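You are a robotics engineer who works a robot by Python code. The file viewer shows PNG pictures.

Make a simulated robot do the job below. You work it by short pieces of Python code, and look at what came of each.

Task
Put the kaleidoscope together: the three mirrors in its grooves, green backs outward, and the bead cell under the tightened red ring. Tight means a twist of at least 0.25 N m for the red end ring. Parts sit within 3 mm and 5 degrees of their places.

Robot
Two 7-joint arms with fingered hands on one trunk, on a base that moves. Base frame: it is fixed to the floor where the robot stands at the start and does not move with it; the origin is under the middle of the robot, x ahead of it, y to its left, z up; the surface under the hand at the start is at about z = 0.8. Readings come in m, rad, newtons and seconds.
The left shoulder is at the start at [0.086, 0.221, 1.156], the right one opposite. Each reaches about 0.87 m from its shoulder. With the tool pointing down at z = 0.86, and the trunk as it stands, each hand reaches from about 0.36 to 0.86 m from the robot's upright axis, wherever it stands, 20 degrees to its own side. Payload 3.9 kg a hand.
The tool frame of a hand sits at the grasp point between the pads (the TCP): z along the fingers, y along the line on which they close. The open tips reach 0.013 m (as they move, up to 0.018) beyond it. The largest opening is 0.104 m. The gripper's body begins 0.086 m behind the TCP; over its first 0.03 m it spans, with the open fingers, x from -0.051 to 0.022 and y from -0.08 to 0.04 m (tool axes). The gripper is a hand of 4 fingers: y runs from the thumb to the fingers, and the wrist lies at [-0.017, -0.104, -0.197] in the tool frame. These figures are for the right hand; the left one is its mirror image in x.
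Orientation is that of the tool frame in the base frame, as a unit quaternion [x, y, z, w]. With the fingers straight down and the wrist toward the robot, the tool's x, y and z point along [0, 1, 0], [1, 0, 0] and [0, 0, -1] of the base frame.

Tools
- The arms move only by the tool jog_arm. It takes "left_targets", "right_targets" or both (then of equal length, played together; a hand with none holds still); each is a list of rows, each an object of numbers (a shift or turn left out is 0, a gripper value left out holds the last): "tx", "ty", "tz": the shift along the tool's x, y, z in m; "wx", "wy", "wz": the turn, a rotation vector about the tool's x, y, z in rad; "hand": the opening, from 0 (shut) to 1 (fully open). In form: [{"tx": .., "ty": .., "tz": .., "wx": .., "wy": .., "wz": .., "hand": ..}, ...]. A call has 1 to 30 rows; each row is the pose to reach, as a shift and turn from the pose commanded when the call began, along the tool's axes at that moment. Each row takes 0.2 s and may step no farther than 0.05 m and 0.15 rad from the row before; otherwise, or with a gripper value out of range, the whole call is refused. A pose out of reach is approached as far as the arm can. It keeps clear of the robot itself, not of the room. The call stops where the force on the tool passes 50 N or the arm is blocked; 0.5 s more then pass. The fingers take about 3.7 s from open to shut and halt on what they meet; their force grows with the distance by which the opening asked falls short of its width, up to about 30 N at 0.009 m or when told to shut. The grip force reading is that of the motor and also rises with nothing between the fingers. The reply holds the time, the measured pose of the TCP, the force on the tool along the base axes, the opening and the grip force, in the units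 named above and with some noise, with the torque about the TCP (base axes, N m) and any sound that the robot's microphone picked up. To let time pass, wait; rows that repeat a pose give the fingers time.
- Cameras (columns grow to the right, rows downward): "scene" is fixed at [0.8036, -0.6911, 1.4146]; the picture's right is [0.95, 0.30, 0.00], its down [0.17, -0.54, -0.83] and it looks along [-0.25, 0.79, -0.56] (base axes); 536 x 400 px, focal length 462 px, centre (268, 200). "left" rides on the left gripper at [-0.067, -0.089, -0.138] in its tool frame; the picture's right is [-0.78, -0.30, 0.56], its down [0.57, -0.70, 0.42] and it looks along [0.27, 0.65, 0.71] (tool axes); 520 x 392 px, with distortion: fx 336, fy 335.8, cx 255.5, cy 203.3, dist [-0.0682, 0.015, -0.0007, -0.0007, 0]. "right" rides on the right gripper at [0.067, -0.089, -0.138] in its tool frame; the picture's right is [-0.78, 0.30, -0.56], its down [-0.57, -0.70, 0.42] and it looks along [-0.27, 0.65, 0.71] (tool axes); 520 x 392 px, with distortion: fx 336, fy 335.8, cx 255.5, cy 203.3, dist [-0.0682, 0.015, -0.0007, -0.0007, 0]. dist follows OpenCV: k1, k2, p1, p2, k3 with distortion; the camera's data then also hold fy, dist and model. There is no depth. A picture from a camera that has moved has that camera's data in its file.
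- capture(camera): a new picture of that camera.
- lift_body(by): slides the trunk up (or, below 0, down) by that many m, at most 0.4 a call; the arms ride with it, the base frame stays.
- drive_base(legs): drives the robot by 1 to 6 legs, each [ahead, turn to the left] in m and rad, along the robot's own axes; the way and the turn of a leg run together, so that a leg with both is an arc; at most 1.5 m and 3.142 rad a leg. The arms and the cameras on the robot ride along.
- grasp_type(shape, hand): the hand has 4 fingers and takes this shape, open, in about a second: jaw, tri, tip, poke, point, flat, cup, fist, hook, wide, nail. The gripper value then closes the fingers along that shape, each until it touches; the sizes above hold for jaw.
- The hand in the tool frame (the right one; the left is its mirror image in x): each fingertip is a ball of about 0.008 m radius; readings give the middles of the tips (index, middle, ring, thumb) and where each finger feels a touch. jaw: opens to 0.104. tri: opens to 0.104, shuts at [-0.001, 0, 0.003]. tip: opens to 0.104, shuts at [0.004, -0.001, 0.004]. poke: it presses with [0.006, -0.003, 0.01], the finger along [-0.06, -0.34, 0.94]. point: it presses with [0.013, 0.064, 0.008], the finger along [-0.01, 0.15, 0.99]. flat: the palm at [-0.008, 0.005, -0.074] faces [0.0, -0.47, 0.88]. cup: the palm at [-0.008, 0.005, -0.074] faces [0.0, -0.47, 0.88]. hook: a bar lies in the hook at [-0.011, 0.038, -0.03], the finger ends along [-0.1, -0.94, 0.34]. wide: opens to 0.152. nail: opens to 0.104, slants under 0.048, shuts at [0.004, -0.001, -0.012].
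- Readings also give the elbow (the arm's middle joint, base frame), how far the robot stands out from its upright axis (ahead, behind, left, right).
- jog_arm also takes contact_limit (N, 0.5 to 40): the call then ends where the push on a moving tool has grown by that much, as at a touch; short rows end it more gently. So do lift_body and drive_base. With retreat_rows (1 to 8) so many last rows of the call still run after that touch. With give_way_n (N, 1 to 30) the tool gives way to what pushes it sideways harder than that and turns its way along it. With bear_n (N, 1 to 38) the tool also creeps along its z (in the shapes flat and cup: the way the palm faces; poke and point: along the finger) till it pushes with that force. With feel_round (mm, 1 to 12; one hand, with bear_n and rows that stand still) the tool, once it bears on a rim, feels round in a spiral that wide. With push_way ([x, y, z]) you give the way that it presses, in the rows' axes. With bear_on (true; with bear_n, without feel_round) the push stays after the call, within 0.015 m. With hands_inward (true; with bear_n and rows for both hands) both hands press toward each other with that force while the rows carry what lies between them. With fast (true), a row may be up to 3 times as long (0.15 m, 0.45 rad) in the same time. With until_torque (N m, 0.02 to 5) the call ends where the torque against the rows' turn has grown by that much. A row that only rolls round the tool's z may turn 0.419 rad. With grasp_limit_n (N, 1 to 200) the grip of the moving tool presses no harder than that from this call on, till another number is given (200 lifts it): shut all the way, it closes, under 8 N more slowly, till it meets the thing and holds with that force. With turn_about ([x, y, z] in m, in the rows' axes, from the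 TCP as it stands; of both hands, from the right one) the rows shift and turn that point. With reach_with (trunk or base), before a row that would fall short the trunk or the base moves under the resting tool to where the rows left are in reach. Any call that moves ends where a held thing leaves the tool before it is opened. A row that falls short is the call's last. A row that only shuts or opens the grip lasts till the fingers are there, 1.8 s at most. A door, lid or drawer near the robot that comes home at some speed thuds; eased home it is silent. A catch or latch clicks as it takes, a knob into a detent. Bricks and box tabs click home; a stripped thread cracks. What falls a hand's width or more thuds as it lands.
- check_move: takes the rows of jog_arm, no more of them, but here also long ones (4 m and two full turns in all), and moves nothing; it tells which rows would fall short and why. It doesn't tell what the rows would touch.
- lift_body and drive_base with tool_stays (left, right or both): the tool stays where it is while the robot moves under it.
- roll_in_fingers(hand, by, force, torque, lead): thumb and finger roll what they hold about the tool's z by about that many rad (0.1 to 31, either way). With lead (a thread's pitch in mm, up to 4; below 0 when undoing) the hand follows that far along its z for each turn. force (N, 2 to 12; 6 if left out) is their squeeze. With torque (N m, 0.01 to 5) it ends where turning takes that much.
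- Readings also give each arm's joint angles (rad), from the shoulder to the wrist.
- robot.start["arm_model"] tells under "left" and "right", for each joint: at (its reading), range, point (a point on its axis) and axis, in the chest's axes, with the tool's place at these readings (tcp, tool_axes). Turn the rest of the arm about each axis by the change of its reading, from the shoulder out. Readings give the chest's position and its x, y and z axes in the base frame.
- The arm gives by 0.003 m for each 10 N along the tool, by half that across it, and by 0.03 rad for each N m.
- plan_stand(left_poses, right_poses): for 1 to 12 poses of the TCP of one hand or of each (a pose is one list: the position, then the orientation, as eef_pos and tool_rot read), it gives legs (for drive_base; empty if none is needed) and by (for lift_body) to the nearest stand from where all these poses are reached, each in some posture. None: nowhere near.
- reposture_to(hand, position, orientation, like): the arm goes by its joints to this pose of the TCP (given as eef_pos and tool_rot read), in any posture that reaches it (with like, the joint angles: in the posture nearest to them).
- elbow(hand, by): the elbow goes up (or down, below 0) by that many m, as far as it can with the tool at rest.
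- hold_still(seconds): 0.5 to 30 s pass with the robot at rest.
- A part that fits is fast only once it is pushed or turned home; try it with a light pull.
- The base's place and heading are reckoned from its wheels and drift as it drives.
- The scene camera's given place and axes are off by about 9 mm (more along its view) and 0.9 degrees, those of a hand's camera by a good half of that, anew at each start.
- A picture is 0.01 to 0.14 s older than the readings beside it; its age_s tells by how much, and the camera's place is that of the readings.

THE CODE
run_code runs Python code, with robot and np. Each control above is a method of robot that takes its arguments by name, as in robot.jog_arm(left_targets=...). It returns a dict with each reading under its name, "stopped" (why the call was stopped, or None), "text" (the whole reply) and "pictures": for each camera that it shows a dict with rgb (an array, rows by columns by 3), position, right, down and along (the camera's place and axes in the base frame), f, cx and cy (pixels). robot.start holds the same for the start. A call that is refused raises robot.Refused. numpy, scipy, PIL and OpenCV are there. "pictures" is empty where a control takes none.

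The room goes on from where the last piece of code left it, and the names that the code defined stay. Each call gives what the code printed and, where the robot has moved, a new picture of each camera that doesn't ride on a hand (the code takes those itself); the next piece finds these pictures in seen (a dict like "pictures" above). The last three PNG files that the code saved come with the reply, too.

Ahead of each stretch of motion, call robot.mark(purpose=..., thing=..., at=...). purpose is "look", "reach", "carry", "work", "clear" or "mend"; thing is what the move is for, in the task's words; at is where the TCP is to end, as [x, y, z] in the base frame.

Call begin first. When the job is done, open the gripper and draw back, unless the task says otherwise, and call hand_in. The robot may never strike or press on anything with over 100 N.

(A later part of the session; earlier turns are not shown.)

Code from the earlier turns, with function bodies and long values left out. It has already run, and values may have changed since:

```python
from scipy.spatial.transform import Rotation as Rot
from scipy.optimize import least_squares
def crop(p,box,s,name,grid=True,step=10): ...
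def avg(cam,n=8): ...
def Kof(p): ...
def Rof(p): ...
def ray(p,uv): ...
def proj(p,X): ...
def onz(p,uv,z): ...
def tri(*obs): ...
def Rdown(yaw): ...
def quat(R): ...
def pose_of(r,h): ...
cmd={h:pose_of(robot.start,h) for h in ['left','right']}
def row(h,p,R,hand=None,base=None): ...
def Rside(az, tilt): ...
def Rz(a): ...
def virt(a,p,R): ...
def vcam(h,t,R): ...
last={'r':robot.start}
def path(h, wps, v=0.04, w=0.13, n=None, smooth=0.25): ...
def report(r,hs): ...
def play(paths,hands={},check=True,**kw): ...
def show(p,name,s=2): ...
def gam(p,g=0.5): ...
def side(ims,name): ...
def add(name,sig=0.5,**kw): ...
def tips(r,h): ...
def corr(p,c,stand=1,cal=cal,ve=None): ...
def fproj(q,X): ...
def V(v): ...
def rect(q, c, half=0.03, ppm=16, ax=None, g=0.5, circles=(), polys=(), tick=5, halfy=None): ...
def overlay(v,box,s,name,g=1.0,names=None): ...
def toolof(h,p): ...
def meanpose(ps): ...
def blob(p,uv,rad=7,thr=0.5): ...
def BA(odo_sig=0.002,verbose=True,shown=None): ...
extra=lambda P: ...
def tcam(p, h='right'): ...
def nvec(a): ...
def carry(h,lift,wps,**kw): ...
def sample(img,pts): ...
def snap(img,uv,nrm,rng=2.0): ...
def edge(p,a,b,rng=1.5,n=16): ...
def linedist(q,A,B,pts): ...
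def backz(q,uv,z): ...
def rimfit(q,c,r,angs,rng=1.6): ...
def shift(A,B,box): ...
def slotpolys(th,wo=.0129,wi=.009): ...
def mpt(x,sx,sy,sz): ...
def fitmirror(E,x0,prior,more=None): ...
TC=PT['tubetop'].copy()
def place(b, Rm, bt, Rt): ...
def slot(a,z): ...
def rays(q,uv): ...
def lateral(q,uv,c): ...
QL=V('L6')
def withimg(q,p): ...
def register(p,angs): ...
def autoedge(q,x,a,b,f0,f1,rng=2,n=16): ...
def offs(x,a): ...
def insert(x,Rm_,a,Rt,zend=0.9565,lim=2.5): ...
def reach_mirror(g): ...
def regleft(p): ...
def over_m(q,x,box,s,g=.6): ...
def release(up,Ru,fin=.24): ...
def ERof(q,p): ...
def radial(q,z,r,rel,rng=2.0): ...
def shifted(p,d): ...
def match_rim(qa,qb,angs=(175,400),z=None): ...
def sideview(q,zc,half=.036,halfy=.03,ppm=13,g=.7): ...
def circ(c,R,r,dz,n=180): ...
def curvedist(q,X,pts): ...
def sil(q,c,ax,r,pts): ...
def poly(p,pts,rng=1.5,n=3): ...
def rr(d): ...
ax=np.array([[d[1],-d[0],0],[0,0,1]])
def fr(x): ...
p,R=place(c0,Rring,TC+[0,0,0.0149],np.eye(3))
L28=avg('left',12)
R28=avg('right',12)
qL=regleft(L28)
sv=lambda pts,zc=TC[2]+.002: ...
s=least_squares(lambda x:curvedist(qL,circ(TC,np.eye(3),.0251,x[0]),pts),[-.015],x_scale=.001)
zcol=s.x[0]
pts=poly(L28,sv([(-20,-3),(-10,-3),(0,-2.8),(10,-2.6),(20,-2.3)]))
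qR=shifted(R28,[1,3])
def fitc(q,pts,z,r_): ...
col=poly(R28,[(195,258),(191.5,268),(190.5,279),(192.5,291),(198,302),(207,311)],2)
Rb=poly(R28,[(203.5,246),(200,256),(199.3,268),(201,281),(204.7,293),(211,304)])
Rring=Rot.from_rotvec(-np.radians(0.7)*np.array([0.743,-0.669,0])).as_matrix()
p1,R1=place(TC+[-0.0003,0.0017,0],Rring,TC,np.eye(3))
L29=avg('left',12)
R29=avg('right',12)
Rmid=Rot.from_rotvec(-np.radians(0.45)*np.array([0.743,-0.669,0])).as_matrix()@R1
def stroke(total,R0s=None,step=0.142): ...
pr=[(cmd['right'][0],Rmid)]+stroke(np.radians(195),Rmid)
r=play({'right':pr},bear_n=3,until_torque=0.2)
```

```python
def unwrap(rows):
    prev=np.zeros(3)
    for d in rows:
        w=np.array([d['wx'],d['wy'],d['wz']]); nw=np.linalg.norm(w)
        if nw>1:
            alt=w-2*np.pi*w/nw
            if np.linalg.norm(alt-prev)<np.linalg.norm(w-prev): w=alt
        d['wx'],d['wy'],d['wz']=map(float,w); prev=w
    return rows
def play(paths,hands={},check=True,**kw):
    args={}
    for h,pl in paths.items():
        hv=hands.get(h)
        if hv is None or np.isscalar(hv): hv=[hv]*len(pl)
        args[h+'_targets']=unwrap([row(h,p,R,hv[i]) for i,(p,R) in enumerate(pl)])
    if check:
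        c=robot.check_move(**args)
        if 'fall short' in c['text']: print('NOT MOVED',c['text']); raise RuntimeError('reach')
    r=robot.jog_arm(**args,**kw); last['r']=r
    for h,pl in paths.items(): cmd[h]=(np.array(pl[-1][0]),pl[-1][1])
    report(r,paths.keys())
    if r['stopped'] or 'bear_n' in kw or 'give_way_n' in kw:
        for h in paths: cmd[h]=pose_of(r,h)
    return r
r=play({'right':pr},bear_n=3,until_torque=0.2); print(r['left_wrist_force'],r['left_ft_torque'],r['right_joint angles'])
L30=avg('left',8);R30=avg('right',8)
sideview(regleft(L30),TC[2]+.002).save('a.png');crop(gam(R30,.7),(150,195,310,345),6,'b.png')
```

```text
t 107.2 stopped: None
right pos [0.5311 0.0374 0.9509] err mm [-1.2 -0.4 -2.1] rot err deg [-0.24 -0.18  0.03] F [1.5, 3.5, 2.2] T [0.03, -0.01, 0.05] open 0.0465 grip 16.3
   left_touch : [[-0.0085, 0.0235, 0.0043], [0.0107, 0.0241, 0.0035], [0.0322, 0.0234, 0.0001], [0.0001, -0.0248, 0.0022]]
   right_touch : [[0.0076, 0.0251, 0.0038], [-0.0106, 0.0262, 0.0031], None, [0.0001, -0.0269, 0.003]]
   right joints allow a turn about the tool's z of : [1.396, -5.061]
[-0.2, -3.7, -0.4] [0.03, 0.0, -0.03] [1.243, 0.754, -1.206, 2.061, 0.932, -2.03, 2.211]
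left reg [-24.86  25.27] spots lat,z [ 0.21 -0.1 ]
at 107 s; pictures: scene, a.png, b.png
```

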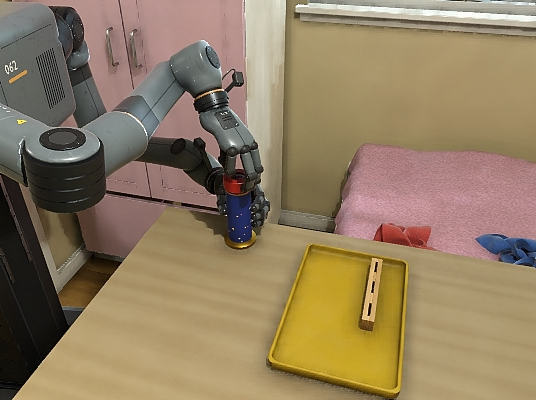

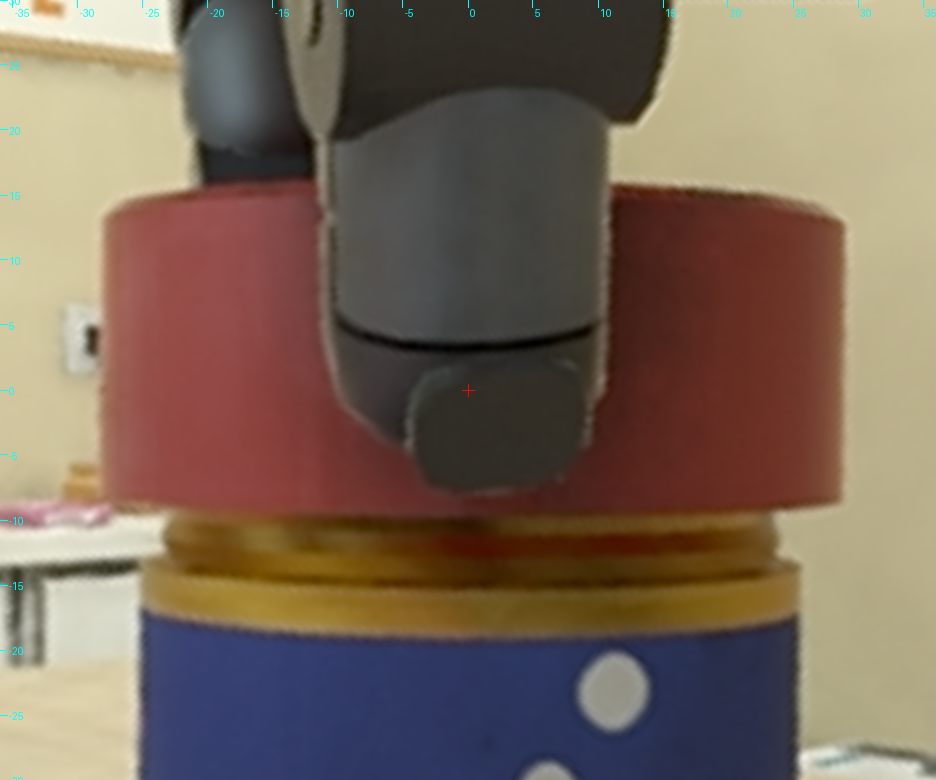

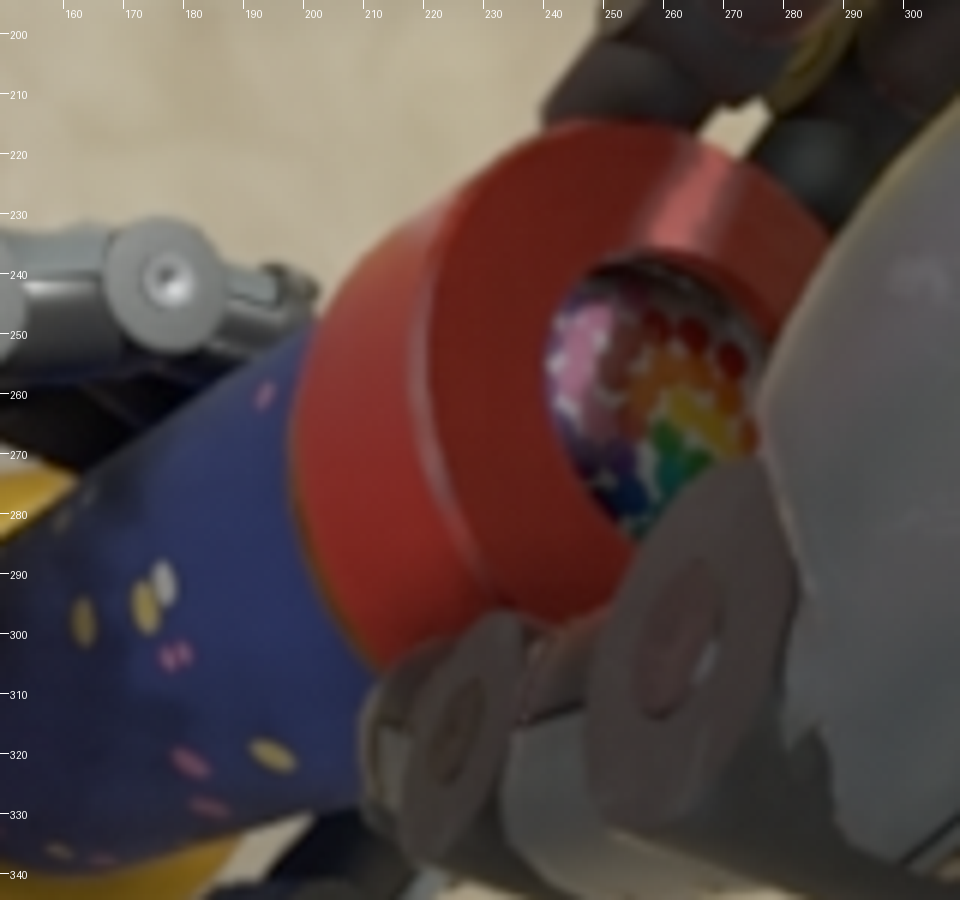

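```python
cmd['right']=(np.r_[pr[-1][0][:2],0.9502],pr[-1][1])
AX=np.array([0.5314,0.0361])
def stroke(total,step=0.142):
    p0,R0c=cmd['right']
    n=int(np.ceil(abs(total)/step+0.9)); sp=np.ones(n); sp[0]=.5; sp[-1]=.6; an=np.cumsum(sp)/sp.sum()*total
    c=np.r_[AX,p0[2]]
    return [(c+Rz(-a)@(p0-c),Rz(-a)@R0c) for a in an]
def regrip(yaw,z,lim=22):
    p0,R0c=cmd['right']; y0=np.degrees(np.arctan2(R0c[1,1],R0c[0,1])); tot=np.radians(yaw-y0)
    n=int(np.ceil(tot/0.36+1)); sp=np.ones(n); sp[0]=.5; sp[-1]=.5; an=np.cumsum(sp)/sp.sum()*tot
    Rn=Rdown(yaw); pn=np.r_[AX,z]-Rn@[-0.002,0.0004,0]
    rows=[(p0,R0c)]*2+[(p0,R0c@Rz(-a)) for a in an]+[(pn,Rn)]*5
    hv=[.6,.7]+[.7]*n+[.68,.62,.56,0,0]
    robot.mark(purpose='reach',thing='red end ring',at=pn.tolist())
    return play({'right':rows,'left':[cmd['left']]*len(rows)},hands={'right':hv,'left':0},grasp_limit_n=lim)
r=regrip(165,0.9508)
print(r['right_fingertips'],r['right_joint angles'])
L31=avg('left',8);R31=avg('right',8)
sideview(regleft(L31),TC[2]+.002).save('a.png');crop(gam(R31,.7),(150,195,310,345),6,'b.png')
```

```text
t 114.0 stopped: None
right pos [0.5304 0.0327 0.9504] err mm [-0.9 -1.4 -0.4] rot err deg [-0.03  0.41 -0.11] F [0.9, -1.4, 0.1] T [-0.02, 0.0, -0.04] open 0.0445 grip 21.8
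left pos [0.5322 0.0362 0.8748] err mm [ 1.5 -0.3 -0.2] rot err deg [ 0.1   0.13 -0.07] F [-0.8, 1.1, 0.4] T [-0.03, -0.06, -0.03] open 0.0411 grip 21.8
   left_mean force : [-0.33, 0.86, 0.71]
   left_touch : [[-0.0087, 0.0242, 0.0046], [0.0112, 0.024, 0.0036], [0.0322, 0.0237, 0.0009], [-0.0001, -0.0257, 0.0019]]
   right_mean force : [0.95, -0.67, 0.12]
   right_touch : [[0.0084, 0.0259, 0.0028], [-0.0112, 0.0281, 0.0028], None, [-0.0006, -0.0259, 0.0039]]
   left joints allow a turn about the tool's z of : [0.0, -1.396]
   right joints allow a turn about the tool's z of : [4.189, -1.571]
[[0.0101, 0.0301, 0.0027], [-0.0114, 0.0334, 0.003], [-0.0297, -0.006, -0.0632], [0.0, -0.0313, 0.0032]] [1.347, 0.749, -1.08, 1.421, 2.143, -1.778, -1.655]
left reg [-25.55  24.64] spots lat,z [ 0.29 -0.18]
at 114 s; pictures: scene, a.png, b.png
```

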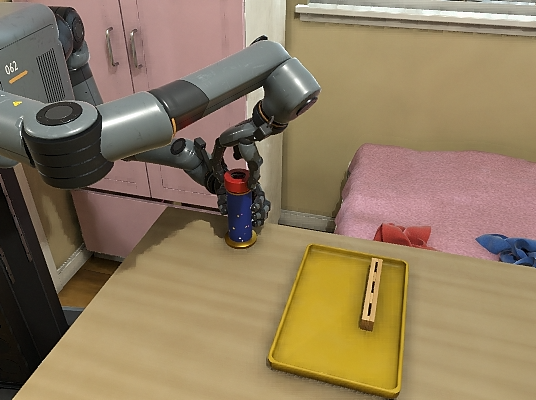

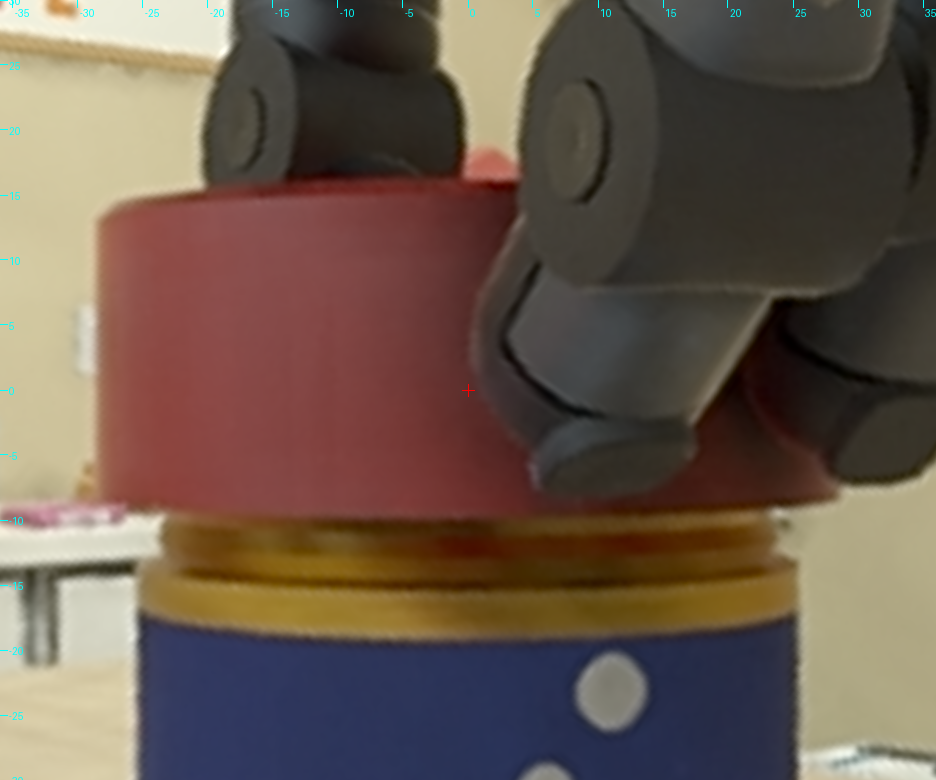

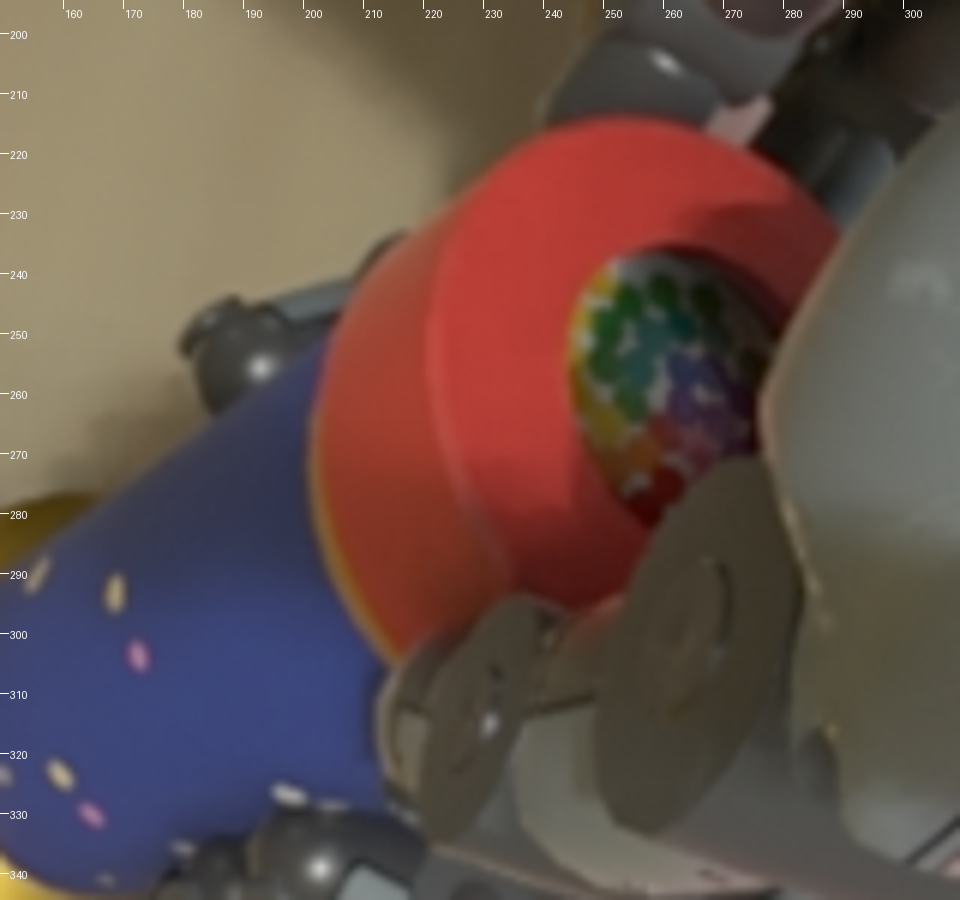

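```python
def stroke(total,cend=None,step=0.142):
    p0,R0c=cmd['right']
    n=int(np.ceil(abs(total)/step+0.9)); sp=np.ones(n); sp[0]=.5; sp[-1]=.6; an=np.cumsum(sp)/sp.sum()*total
    c=np.r_[AX,p0[2]]; c0=R0c.T@(c-p0); c1=c0 if cend is None else np.array(cend)
    return [(c-Rz(-a)@R0c@(c0+(c1-c0)*min(1,a/np.pi)),Rz(-a)@R0c) for a in an]
pr=stroke(np.radians(185),[-0.0043,0.0014,0])
robot.mark(purpose='work',thing='red end ring',at=pr[-1][0].tolist())
r=play({'right':pr},bear_n=3,until_torque=0.17); print(r['left_wrist_force'],r['left_ft_torque'],r['right_joint angles'])
yawof=lambda R:np.degrees(np.arctan2(R[1,1],R[0,1]))
print('yaw',yawof(cmd['right'][1]))
L32=avg('left',8);R32=avg('right',8)
sideview(regleft(L32),TC[2]+.002).save('a.png');crop(gam(R32,.7),(150,195,310,345),6,'b.png')
```

```text
t 119.3 stopped: None
right pos [0.5308 0.0408 0.9481] err mm [-0.8  0.2 -2.7] rot err deg [ 0.36 -0.31 -0.11] F [-0.2, 3.5, 3.4] T [-0.02, -0.1, 0.06] open 0.0443 grip 21.7
   left_touch : [[-0.0095, 0.0238, 0.0043], [0.0105, 0.0244, 0.0027], [0.0317, 0.0236, -0.0001], [-0.0002, -0.0249, 0.002]]
   right_touch : [[0.008, 0.0265, 0.0037], [-0.0105, 0.0281, 0.0037], None, [0.0001, -0.0257, 0.0028]]
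   right joints allow a turn about the tool's z of : [1.047, -4.712]
[0.2, -3.4, 0.0] [0.02, -0.03, -0.05] [1.201, 0.843, -1.215, 2.161, 0.813, -1.868, 1.998]
yaw -20.110451441412543
left reg [-25.48  24.63] spots lat,z [0.26 0.01]
at 119 s; pictures: scene, a.png, b.png
```

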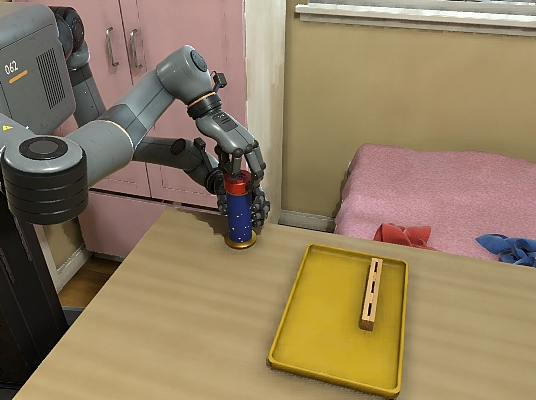

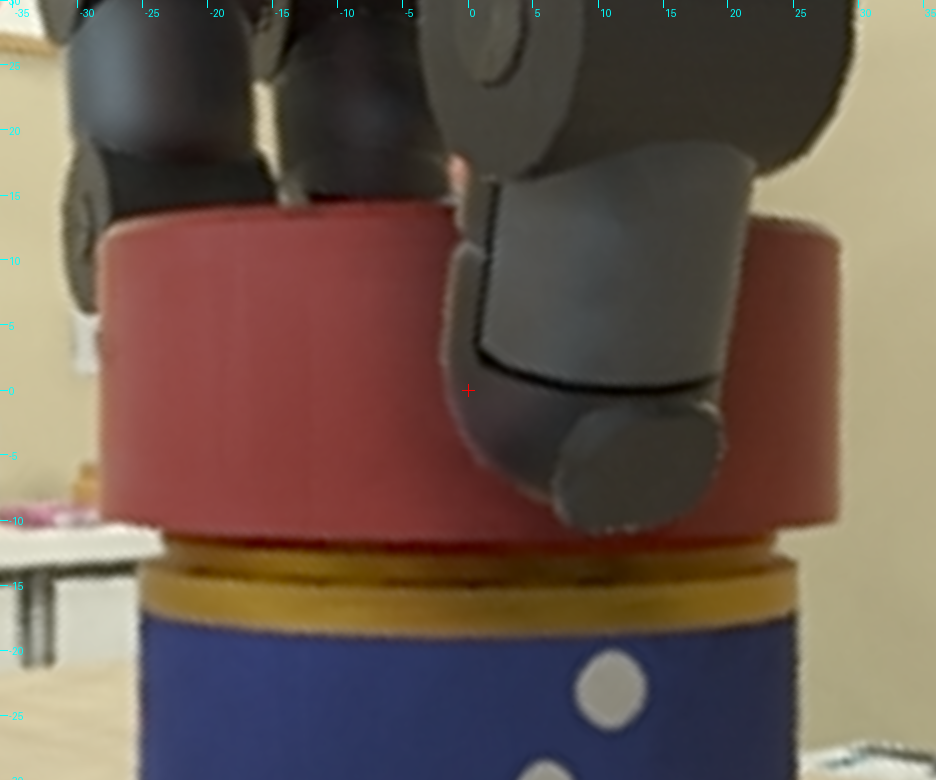

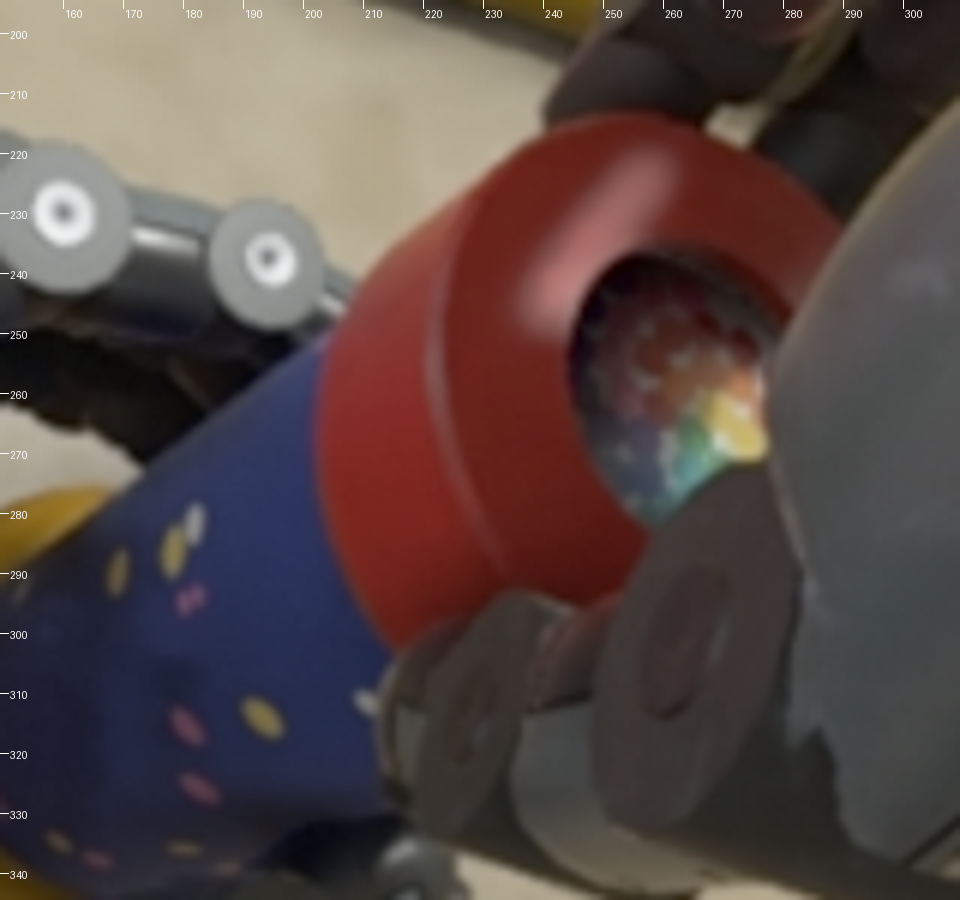

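```python
cmd['right']=(np.r_[pr[-1][0][:2],0.9478],pr[-1][1])
AX=np.array([0.5314,0.0369])
r=regrip(165,0.9492)
print(r['right_fingertips'])
pr=stroke(np.radians(185),[-0.0036,0.0012,0],step=0.125)
robot.mark(purpose='work',thing='red end ring',at=pr[-1][0].tolist())
r=play({'right':pr},bear_n=3,until_torque=0.17); print(r['left_wrist_force'],r['left_ft_torque'],r['right_joint angles'])
print('yaw',yawof(cmd['right'][1]))
L33=avg('left',8);R33=avg('right',8)
sideview(regleft(L33),TC[2]+.002).save('a.png');crop(gam(R33,.7),(150,195,310,345),6,'b.png')
```

```text
t 126.4 stopped: None
right pos [0.531  0.0323 0.9472] err mm [-0.3 -2.6 -2. ] rot err deg [-0.09 -0.07 -0.37] F [-0.3, -0.3, -0.2] T [-0.01, -0.02, -0.03] open 0.0447 grip 22.3
left pos [0.5311 0.0356 0.8749] err mm [ 0.4 -0.9 -0.1] rot err deg [ 0.1   0.13 -0.07] F [-0.2, 0.8, 0.7] T [-0.01, -0.02, 0.02] open 0.0416 grip 22.6
   left_mean force : [0.55, 0.35, 0.16]
   left_touch : [[-0.0097, 0.0242, 0.0036], [0.0109, 0.0242, 0.0031], [0.0321, 0.0242, 0.0005], [0.0005, -0.0243, 0.0015]]
   right_mean force : [-0.12, -0.4, -0.09]
   right_touch : [[0.0083, 0.0254, 0.0039], [-0.0097, 0.0265, 0.0041], None, [-0.0017, -0.0265, 0.003]]
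   left joints allow a turn about the tool's z of : [0.0, -1.396]
   right joints allow a turn about the tool's z of : [4.189, -1.571]
[[0.0093, 0.0292, 0.0036], [-0.0114, 0.0319, 0.0045], [-0.0297, -0.0068, -0.0598], [-0.0001, -0.0321, 0.0037]]
t 132.3 stopped: None
right pos [0.5305 0.0394 0.9459] err mm [-1.  -1.3 -3.3] rot err deg [ 0.16 -0.03 -0.2 ] F [1.0, 4.1, 3.5] T [0.03, 0.02, 0.06] open 0.0436 grip 22.3
   left_touch : [[-0.0087, 0.0238, 0.0035], [0.0113, 0.0233, 0.0033], [0.0322, 0.0243, 0.0007], [-0.0005, -0.0247, 0.0017]]
   right_touch : [[0.0076, 0.026, 0.0041], [-0.0101, 0.0259, 0.0042], None, [-0.0001, -0.0269, 0.0033]]
   right joints allow a turn about the tool's z of : [1.047, -4.712]
[-1.3, -2.5, -0.4] [0.03, -0.06, -0.04] [1.11, 0.794, -1.136, 2.145, 0.742, -1.925, 1.936]
yaw -20.20371328624221
left reg [-25.37  24.79] spots lat,z [ 0.2  -0.04]
at 132 s; pictures: scene, a.png, b.png
```

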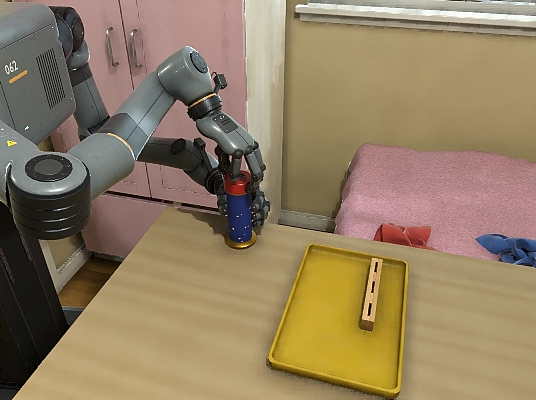

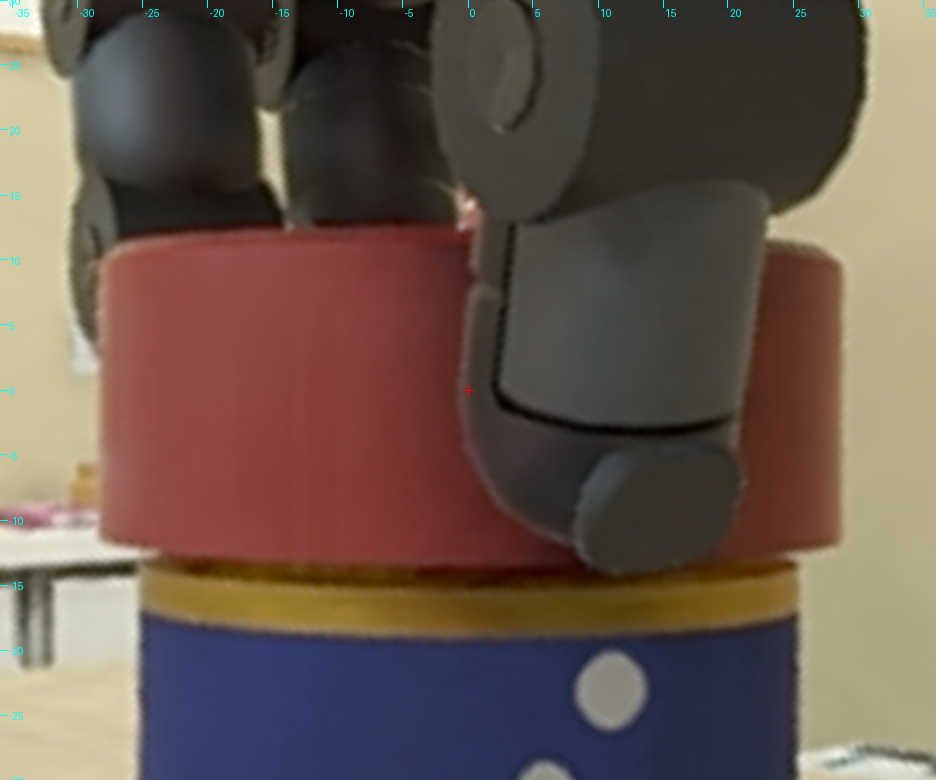

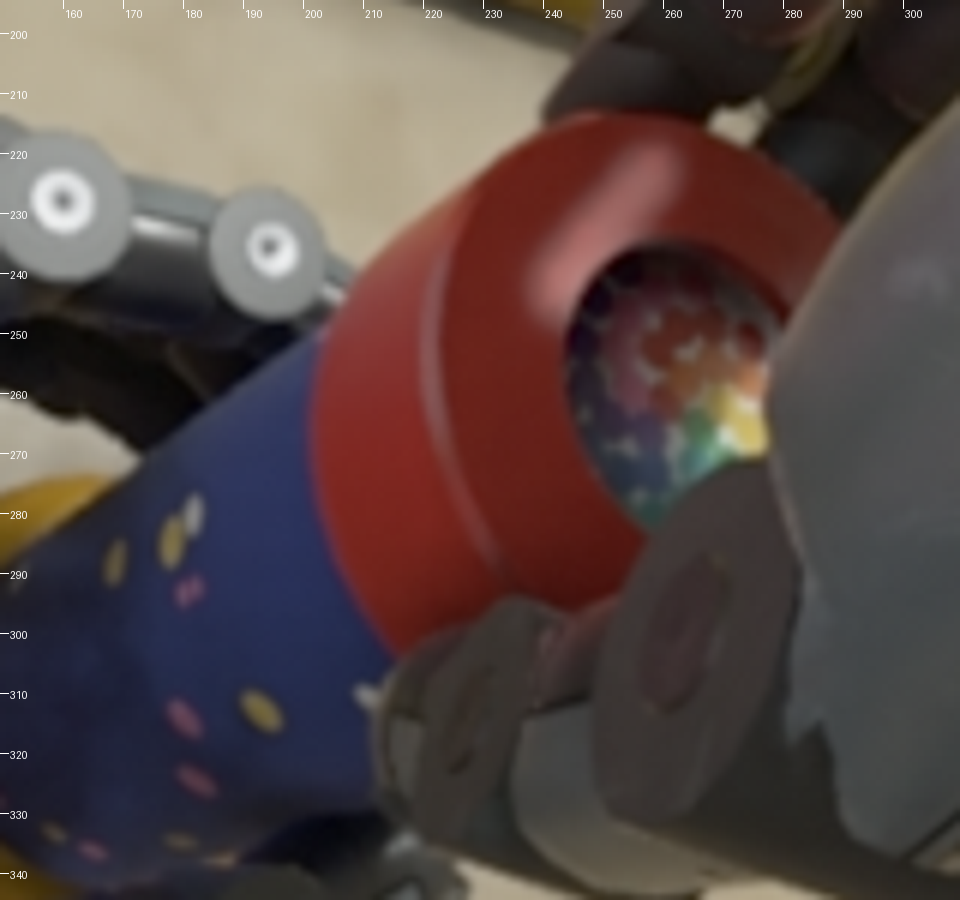

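```python
cmd['right']=(np.r_[pr[-1][0][:2],0.9453],pr[-1][1])
r=regrip(135,0.9482)
pr=stroke(np.radians(130),[-0.0036,0.0012,0],step=0.08)
robot.mark(purpose='work',thing='red end ring',at=pr[-1][0].tolist())
r=play({'right':pr},bear_n=3,until_torque=0.2); print(r['left_wrist_force'],r['left_ft_torque'],r['right_joint angles'])
print('yaw',yawof(cmd['right'][1]))
L34=avg('left',8);R34=avg('right',8)
sideview(regleft(L34),TC[2]+.002).save('a.png');crop(gam(R34,.7),(150,195,310,345),6,'b.png')
```

```text
t 139.0 stopped: None
right pos [0.5301 0.0329 0.947 ] err mm [-0.2 -2.3 -1.2] rot err deg [ 0.    0.   -0.18] F [-0.8, -0.3, 0.7] T [0.0, 0.01, -0.01] open 0.0448 grip 21.8
left pos [0.5323 0.0355 0.8747] err mm [ 1.6 -1.  -0.3] rot err deg [ 0.16  0.08 -0.  ] F [-0.4, -0.2, 1.1] T [-0.03, -0.03, 0.02] open 0.0412 grip 21.7
   left_mean force : [0.22, -0.32, -0.07]
   left_touch : [[-0.009, 0.0245, 0.0042], [0.0107, 0.0242, 0.0029], [0.0316, 0.0244, -0.0001], [0.0004, -0.025, 0.0013]]
   right_mean force : [-0.41, -0.19, -0.05]
   right_touch : [[0.0084, 0.0263, 0.004], [-0.0099, 0.0272, 0.0038], None, [-0.0015, -0.026, 0.0025]]
   left joints allow a turn about the tool's z of : [0.0, -1.396]
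   right joints allow a turn about the tool's z of : [3.665, -2.094]
t 145.5 stopped: None
right pos [0.5288 0.0383 0.9459] err mm [-1.4 -1.7 -2.3] rot err deg [0.32 0.01 0.03] F [0.3, 2.6, 2.5] T [-0.01, -0.02, 0.02] open 0.0447 grip 22.1
   left_touch : [[-0.0086, 0.0244, 0.0042], [0.0111, 0.024, 0.0026], [0.0322, 0.0235, 0.0], [-0.0005, -0.0249, 0.0018]]
   right_touch : [[0.0075, 0.0262, 0.0042], [-0.0094, 0.0274, 0.0035], None, [-0.0011, -0.0257, 0.0028]]
   right joints allow a turn about the tool's z of : [1.396, -4.363]
[0.0, -2.6, 0.2] [0.03, -0.04, -0.03] [1.044, 0.953, -1.105, 2.251, 0.705, -1.607, 1.545]
yaw 5.028370486065155
left reg [-25.56  24.53] spots lat,z [ 0.14 -0.  ]
at 145 s; pictures: scene, a.png, b.png
```

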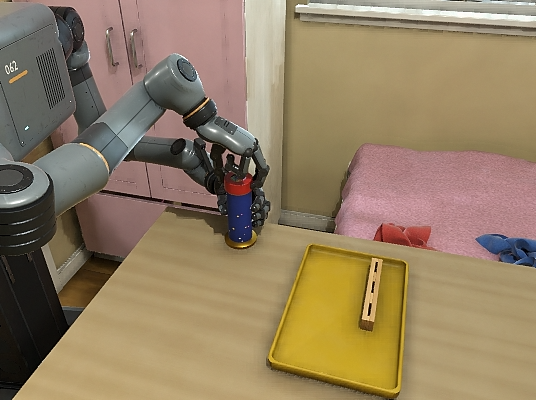

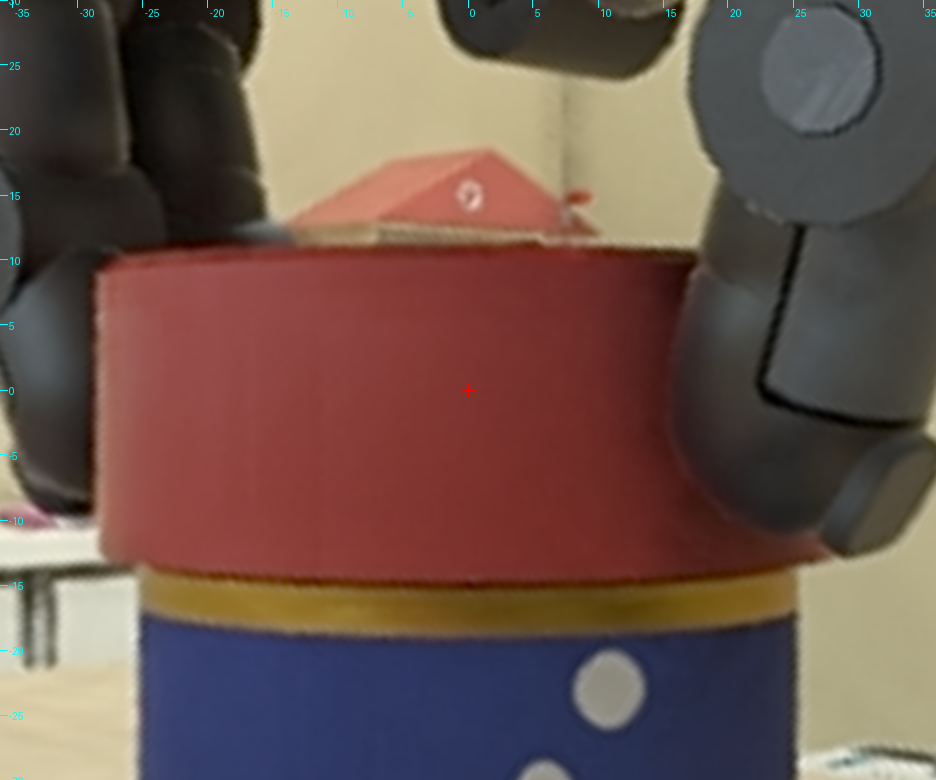

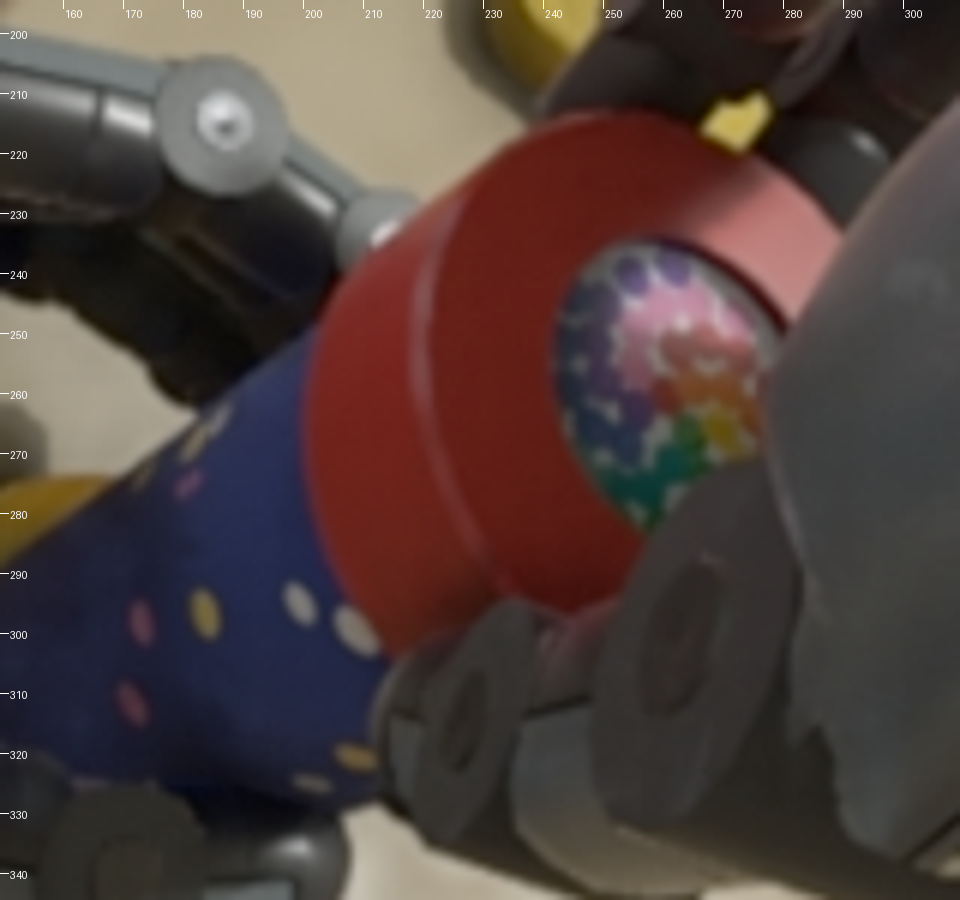

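```python
cmd['right']=(np.r_[pr[-1][0][:2],0.9452],pr[-1][1])
pr=stroke(np.radians(42),step=0.04)
robot.mark(purpose='work',thing='red end ring',at=pr[-1][0].tolist())
r=play({'right':pr},bear_n=3,until_torque=0.33); print(r['left_wrist_force'],r['left_ft_torque'],r['right_joint angles'])
print('yaw',yawof(cmd['right'][1]))
L35=avg('left',8);R35=avg('right',8)
sideview(regleft(L35),TC[2]+.002).save('a.png');crop(gam(R35,.7),(150,195,310,345),6,'b.png')
```

```text
t 150.0 stopped: None
right pos [0.5316 0.0375 0.9457] err mm [-0.9 -2.5  0.5] rot err deg [0.31 0.15 0.59] F [0.1, 4.0, 2.6] T [0.02, 0.01, 0.14] open 0.0444 grip 21.9
   left_touch : [[-0.0086, 0.0239, 0.0038], [0.0105, 0.0241, 0.0026], [0.0318, 0.025, 0.0002], [-0.0003, -0.0254, 0.0024]]
   right_touch : [[0.0085, 0.026, 0.0034], [-0.0102, 0.0268, 0.004], None, [-0.0022, -0.0269, 0.003]]
   right joints allow a turn about the tool's z of : [0.698, -5.061]
[0.2, -3.2, 0.0] [-0.03, -0.06, -0.16] [1.23, 0.747, -1.213, 2.061, 0.911, -2.03, 2.248]
yaw -36.40845551298026
left reg [-25.54  24.56] spots lat,z [0.   0.01]
at 150 s; pictures: scene, a.png, b.png
```

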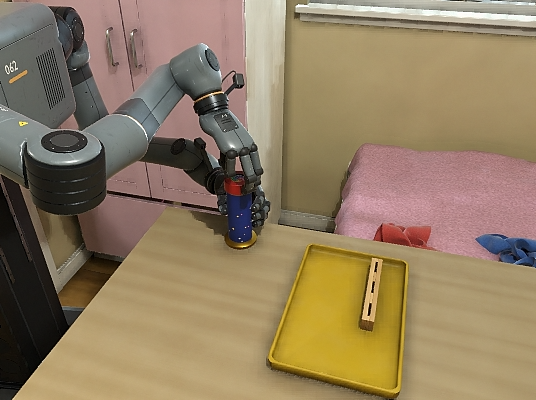

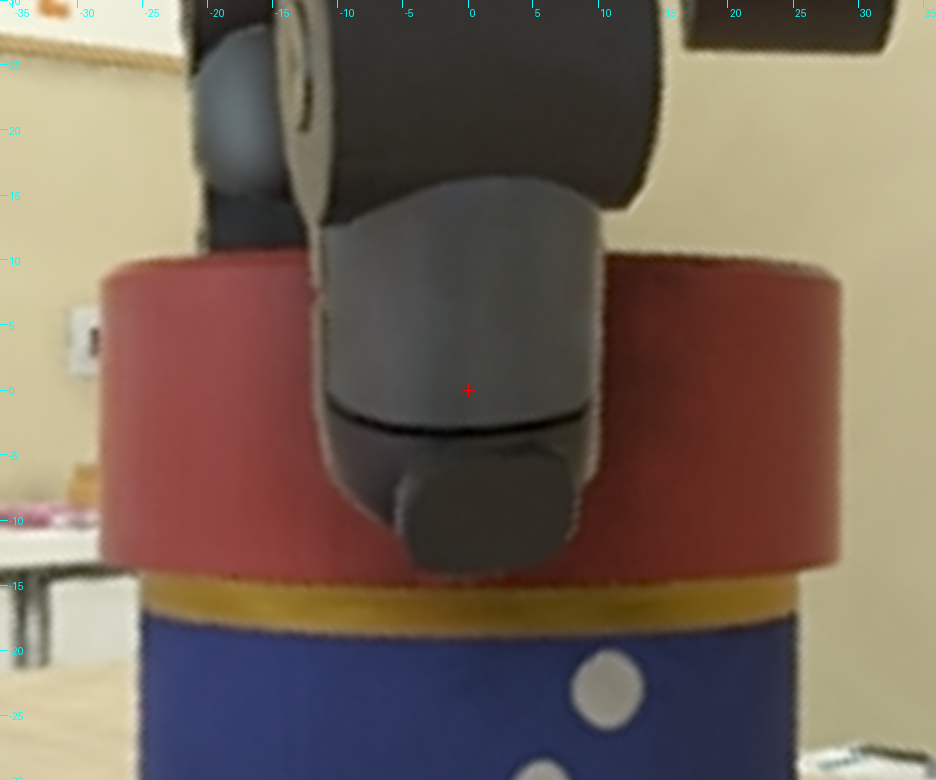

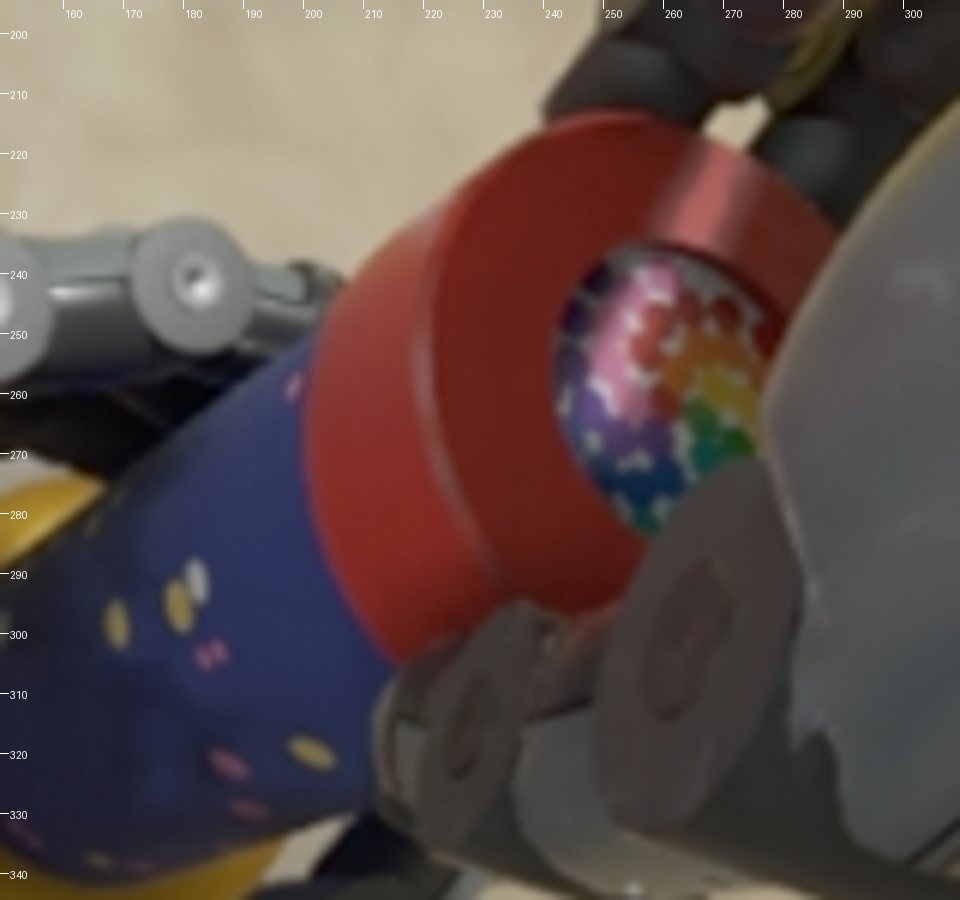

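```python
cmd['right']=(np.r_[pr[-1][0][:2],0.945],pr[-1][1])
r=regrip(55,0.947)
pr=stroke(np.radians(65),step=0.04)
robot.mark(purpose='work',thing='red end ring',at=pr[-1][0].tolist())
r=play({'right':pr},bear_n=3,until_torque=0.37); print(r['left_wrist_force'],r['left_ft_torque'],r['right_joint angles'])
print('yaw',yawof(cmd['right'][1]))
L36=avg('left',8);R36=avg('right',8)
sideview(regleft(L36),TC[2]+.002).save('a.png');crop(gam(R36,.7),(150,195,310,345),6,'b.png')
```

```text
t 156.7 stopped: None
right pos [0.5289 0.0361 0.9462] err mm [-0.6 -1.6 -0.8] rot err deg [-0.14 -0.07  0.09] F [0.1, 1.4, 0.1] T [0.0, 0.06, -0.01] open 0.0453 grip 21.8
left pos [0.5321 0.0353 0.8752] err mm [ 1.4 -1.2  0.2] rot err deg [ 0.11  0.01 -0.05] F [-0.4, -0.6, 0.5] T [0.02, -0.03, 0.05] open 0.0405 grip 22.2
   left_mean force : [-0.06, -0.4, 0.02]
   left_touch : [[-0.0091, 0.024, 0.0044], [0.0105, 0.024, 0.0029], [0.0327, 0.024, -0.0007], [0.0006, -0.0256, 0.0014]]
   right_mean force : [-0.08, 0.24, 0.06]
   right_touch : [[0.008, 0.0272, 0.004], [-0.0101, 0.0286, 0.004], None, [-0.0017, -0.0265, 0.0023]]
   left joints allow a turn about the tool's z of : [0.0, -1.396]
   right joints allow a turn about the tool's z of : [2.269, -3.491]
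t 160.0 stopped: stopped in row 9 (right hand): the torque grew by the amount asked; the commanded pose is now the measured one
right pos [0.5287 0.0362 0.9477] err mm [-2.7 -2.7  0.7] rot err deg [ 0.2   0.32 50.31] F [-0.3, 0.6, 0.7] T [0.07, 0.01, 0.29] open 0.0446 grip 21.8
   left_touch : [[-0.01, 0.0245, 0.0039], [0.0111, 0.0235, 0.0023], [0.032, 0.0251, -0.0013], [0.0002, -0.0238, 0.0025]]
   right_touch : [[0.0081, 0.025, 0.0041], [-0.0102, 0.0272, 0.0042], None, [-0.0007, -0.0257, 0.0029]]
   right joints allow a turn about the tool's z of : [2.094, -3.665]
   stopped in row 9 (right hand) : the torque grew by the amount asked; the commanded pose is now the measured one
[0.4, -0.6, -0.8] [0.0, -0.03, -0.24] [1.229, 1.234, -1.293, 2.285, 0.96, -1.002, 1.007]
yaw 40.30616115660748
Traceback (most recent call last):
  File "code67", line 9, in <module>
    sideview(regleft(L36),TC[2]+.002).save('a.png');crop(gam(R36,.7),(150,195,310,345),6,'b.png')
             ~~~~~~~^^^^^
  File "code31", line 5, in regleft
    ls.append(np.median(lateral(q,edge(p,a,b,3,20),TC)[0]))
                        ~~~~~~~^^^^^^^^^^^^^^^^^^^^^^^
  File "code26", line 6, in lateral
    v=rays(q,uv); h=v[:,:2]/np.linalg.norm(v[:,:2],axis=1)[:,None]; d=c[:2]-q['position'][:2]
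  File "code26", line 3, in rays
    K,d=Kof(q); n=cv2.undistortPoints(np.array(uv,float)[:,None],K,d)[:,0]
                  ~~~~~~~~~~~~~~~~~~~^^^^^^^^^^^^^^^^^^^^^^^^^^^^^^^^
cv2.error: OpenCV(4.12.0) /io/opencv/modules/calib3d/src/undistort.dispatch.cpp:347: error: (-215:Assertion failed) CV_IS_MAT(_src) && CV_IS_MAT(_dst) && (_src->rows == 1 || _src->cols == 1) && (_dst->rows == 1 || _dst->cols == 1) && _src->cols + _src->rows - 1 == _dst->rows + _dst->cols - 1 && (CV_MAT_TYPE(_src->type) == CV_32FC2 || CV_MAT_TYPE(_src->type) == CV_64FC2) && (CV_MAT_TYPE(_dst->type) == CV_32FC2 || CV_MAT_TYPE(_dst->type) == CV_64FC2) in function 'cvUndistortPointsInternal'
at 160 s; pictures: scene
```

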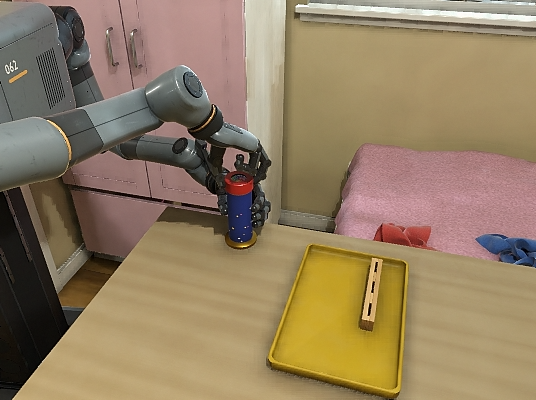

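```python
side([crop(gam(L35,.7),(170,100,420,392),3,'a.png',step=20),crop(gam(L36,.7),(170,100,420,392),3,'a.png',step=20)],'a.png')
crop(gam(R36,.7),(130,195,310,375),5,'b.png')
sideview(withimg(QL,L36),TC[2]+.002).save('c.png')
print(r['text'])
```

```text
clock: 160.0
left_eef_pos: [0.5316, 0.0339, 0.8761]
left_tool_rot: [0.435, 0.557, -0.436, 0.556]
left_wrist_force: [0.4, -0.6, -0.8]
left_ft_torque: [0.0, -0.03, -0.24]
left_opening: 0.041
left_grasp_force: 22.0
left_shape: jaw
left_fingertips: [[-0.0089, 0.0291, 0.0036], [0.0118, 0.0301, 0.0032], [0.0315, 0.0308, 0.0002], [0.0006, -0.0293, 0.0028]]
left_touch: [[-0.01, 0.0245, 0.0039], [0.0111, 0.0235, 0.0023], [0.032, 0.0251, -0.0013], [0.0002, -0.0238, 0.0025]]
left_joint angles: [0.01, 0.237, -0.515, 1.902, 1.189, -0.375, 0.632]
left_elbow: [0.0461, 0.2909, 0.8631]
right_eef_pos: [0.5287, 0.0362, 0.9477]
right_tool_rot: [0.42, 0.907, -0.001, -0.003]
right_wrist_force: [-0.3, 0.6, 0.7]
right_ft_torque: [0.07, 0.01, 0.29]
right_opening: 0.0446
right_grasp_force: 21.8
right_shape: tri
right_fingertips: [[0.0102, 0.0319, 0.0042], [-0.0106, 0.0315, 0.0047], [-0.0304, -0.0044, -0.0647], [0.0007, -0.0313, 0.0026]]
right_touch: [[0.0081, 0.025, 0.0041], [-0.0102, 0.0272, 0.0042], -, [-0.0007, -0.0257, 0.0029]]
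right_joint angles: [1.229, 1.234, -1.293, 2.285, 0.96, -1.002, 1.007]
right_elbow: [0.3563, -0.3797, 1.1701]
right joints allow a turn about the tool's z of: [2.094, -3.665]
trunk travel left (down, up): [-0.6, 0.34]
robot x, y, heading: [-0.0005, 0.0005, 0.196]
stands out: [0.595, 0.241, 0.344, 0.51]
chest position: [-0.0006, -0.0004, 1.1479]
chest axes: [[0.9803, 0.1974, -0.0002], [-0.1974, 0.9803, 0.0], [0.0002, 0.0, 1.0]]
stopped in row 9 (right hand): the torque grew by the amount asked; the commanded pose is now the measured one
at 160 s; pictures: a.png, b.png, c.png
```

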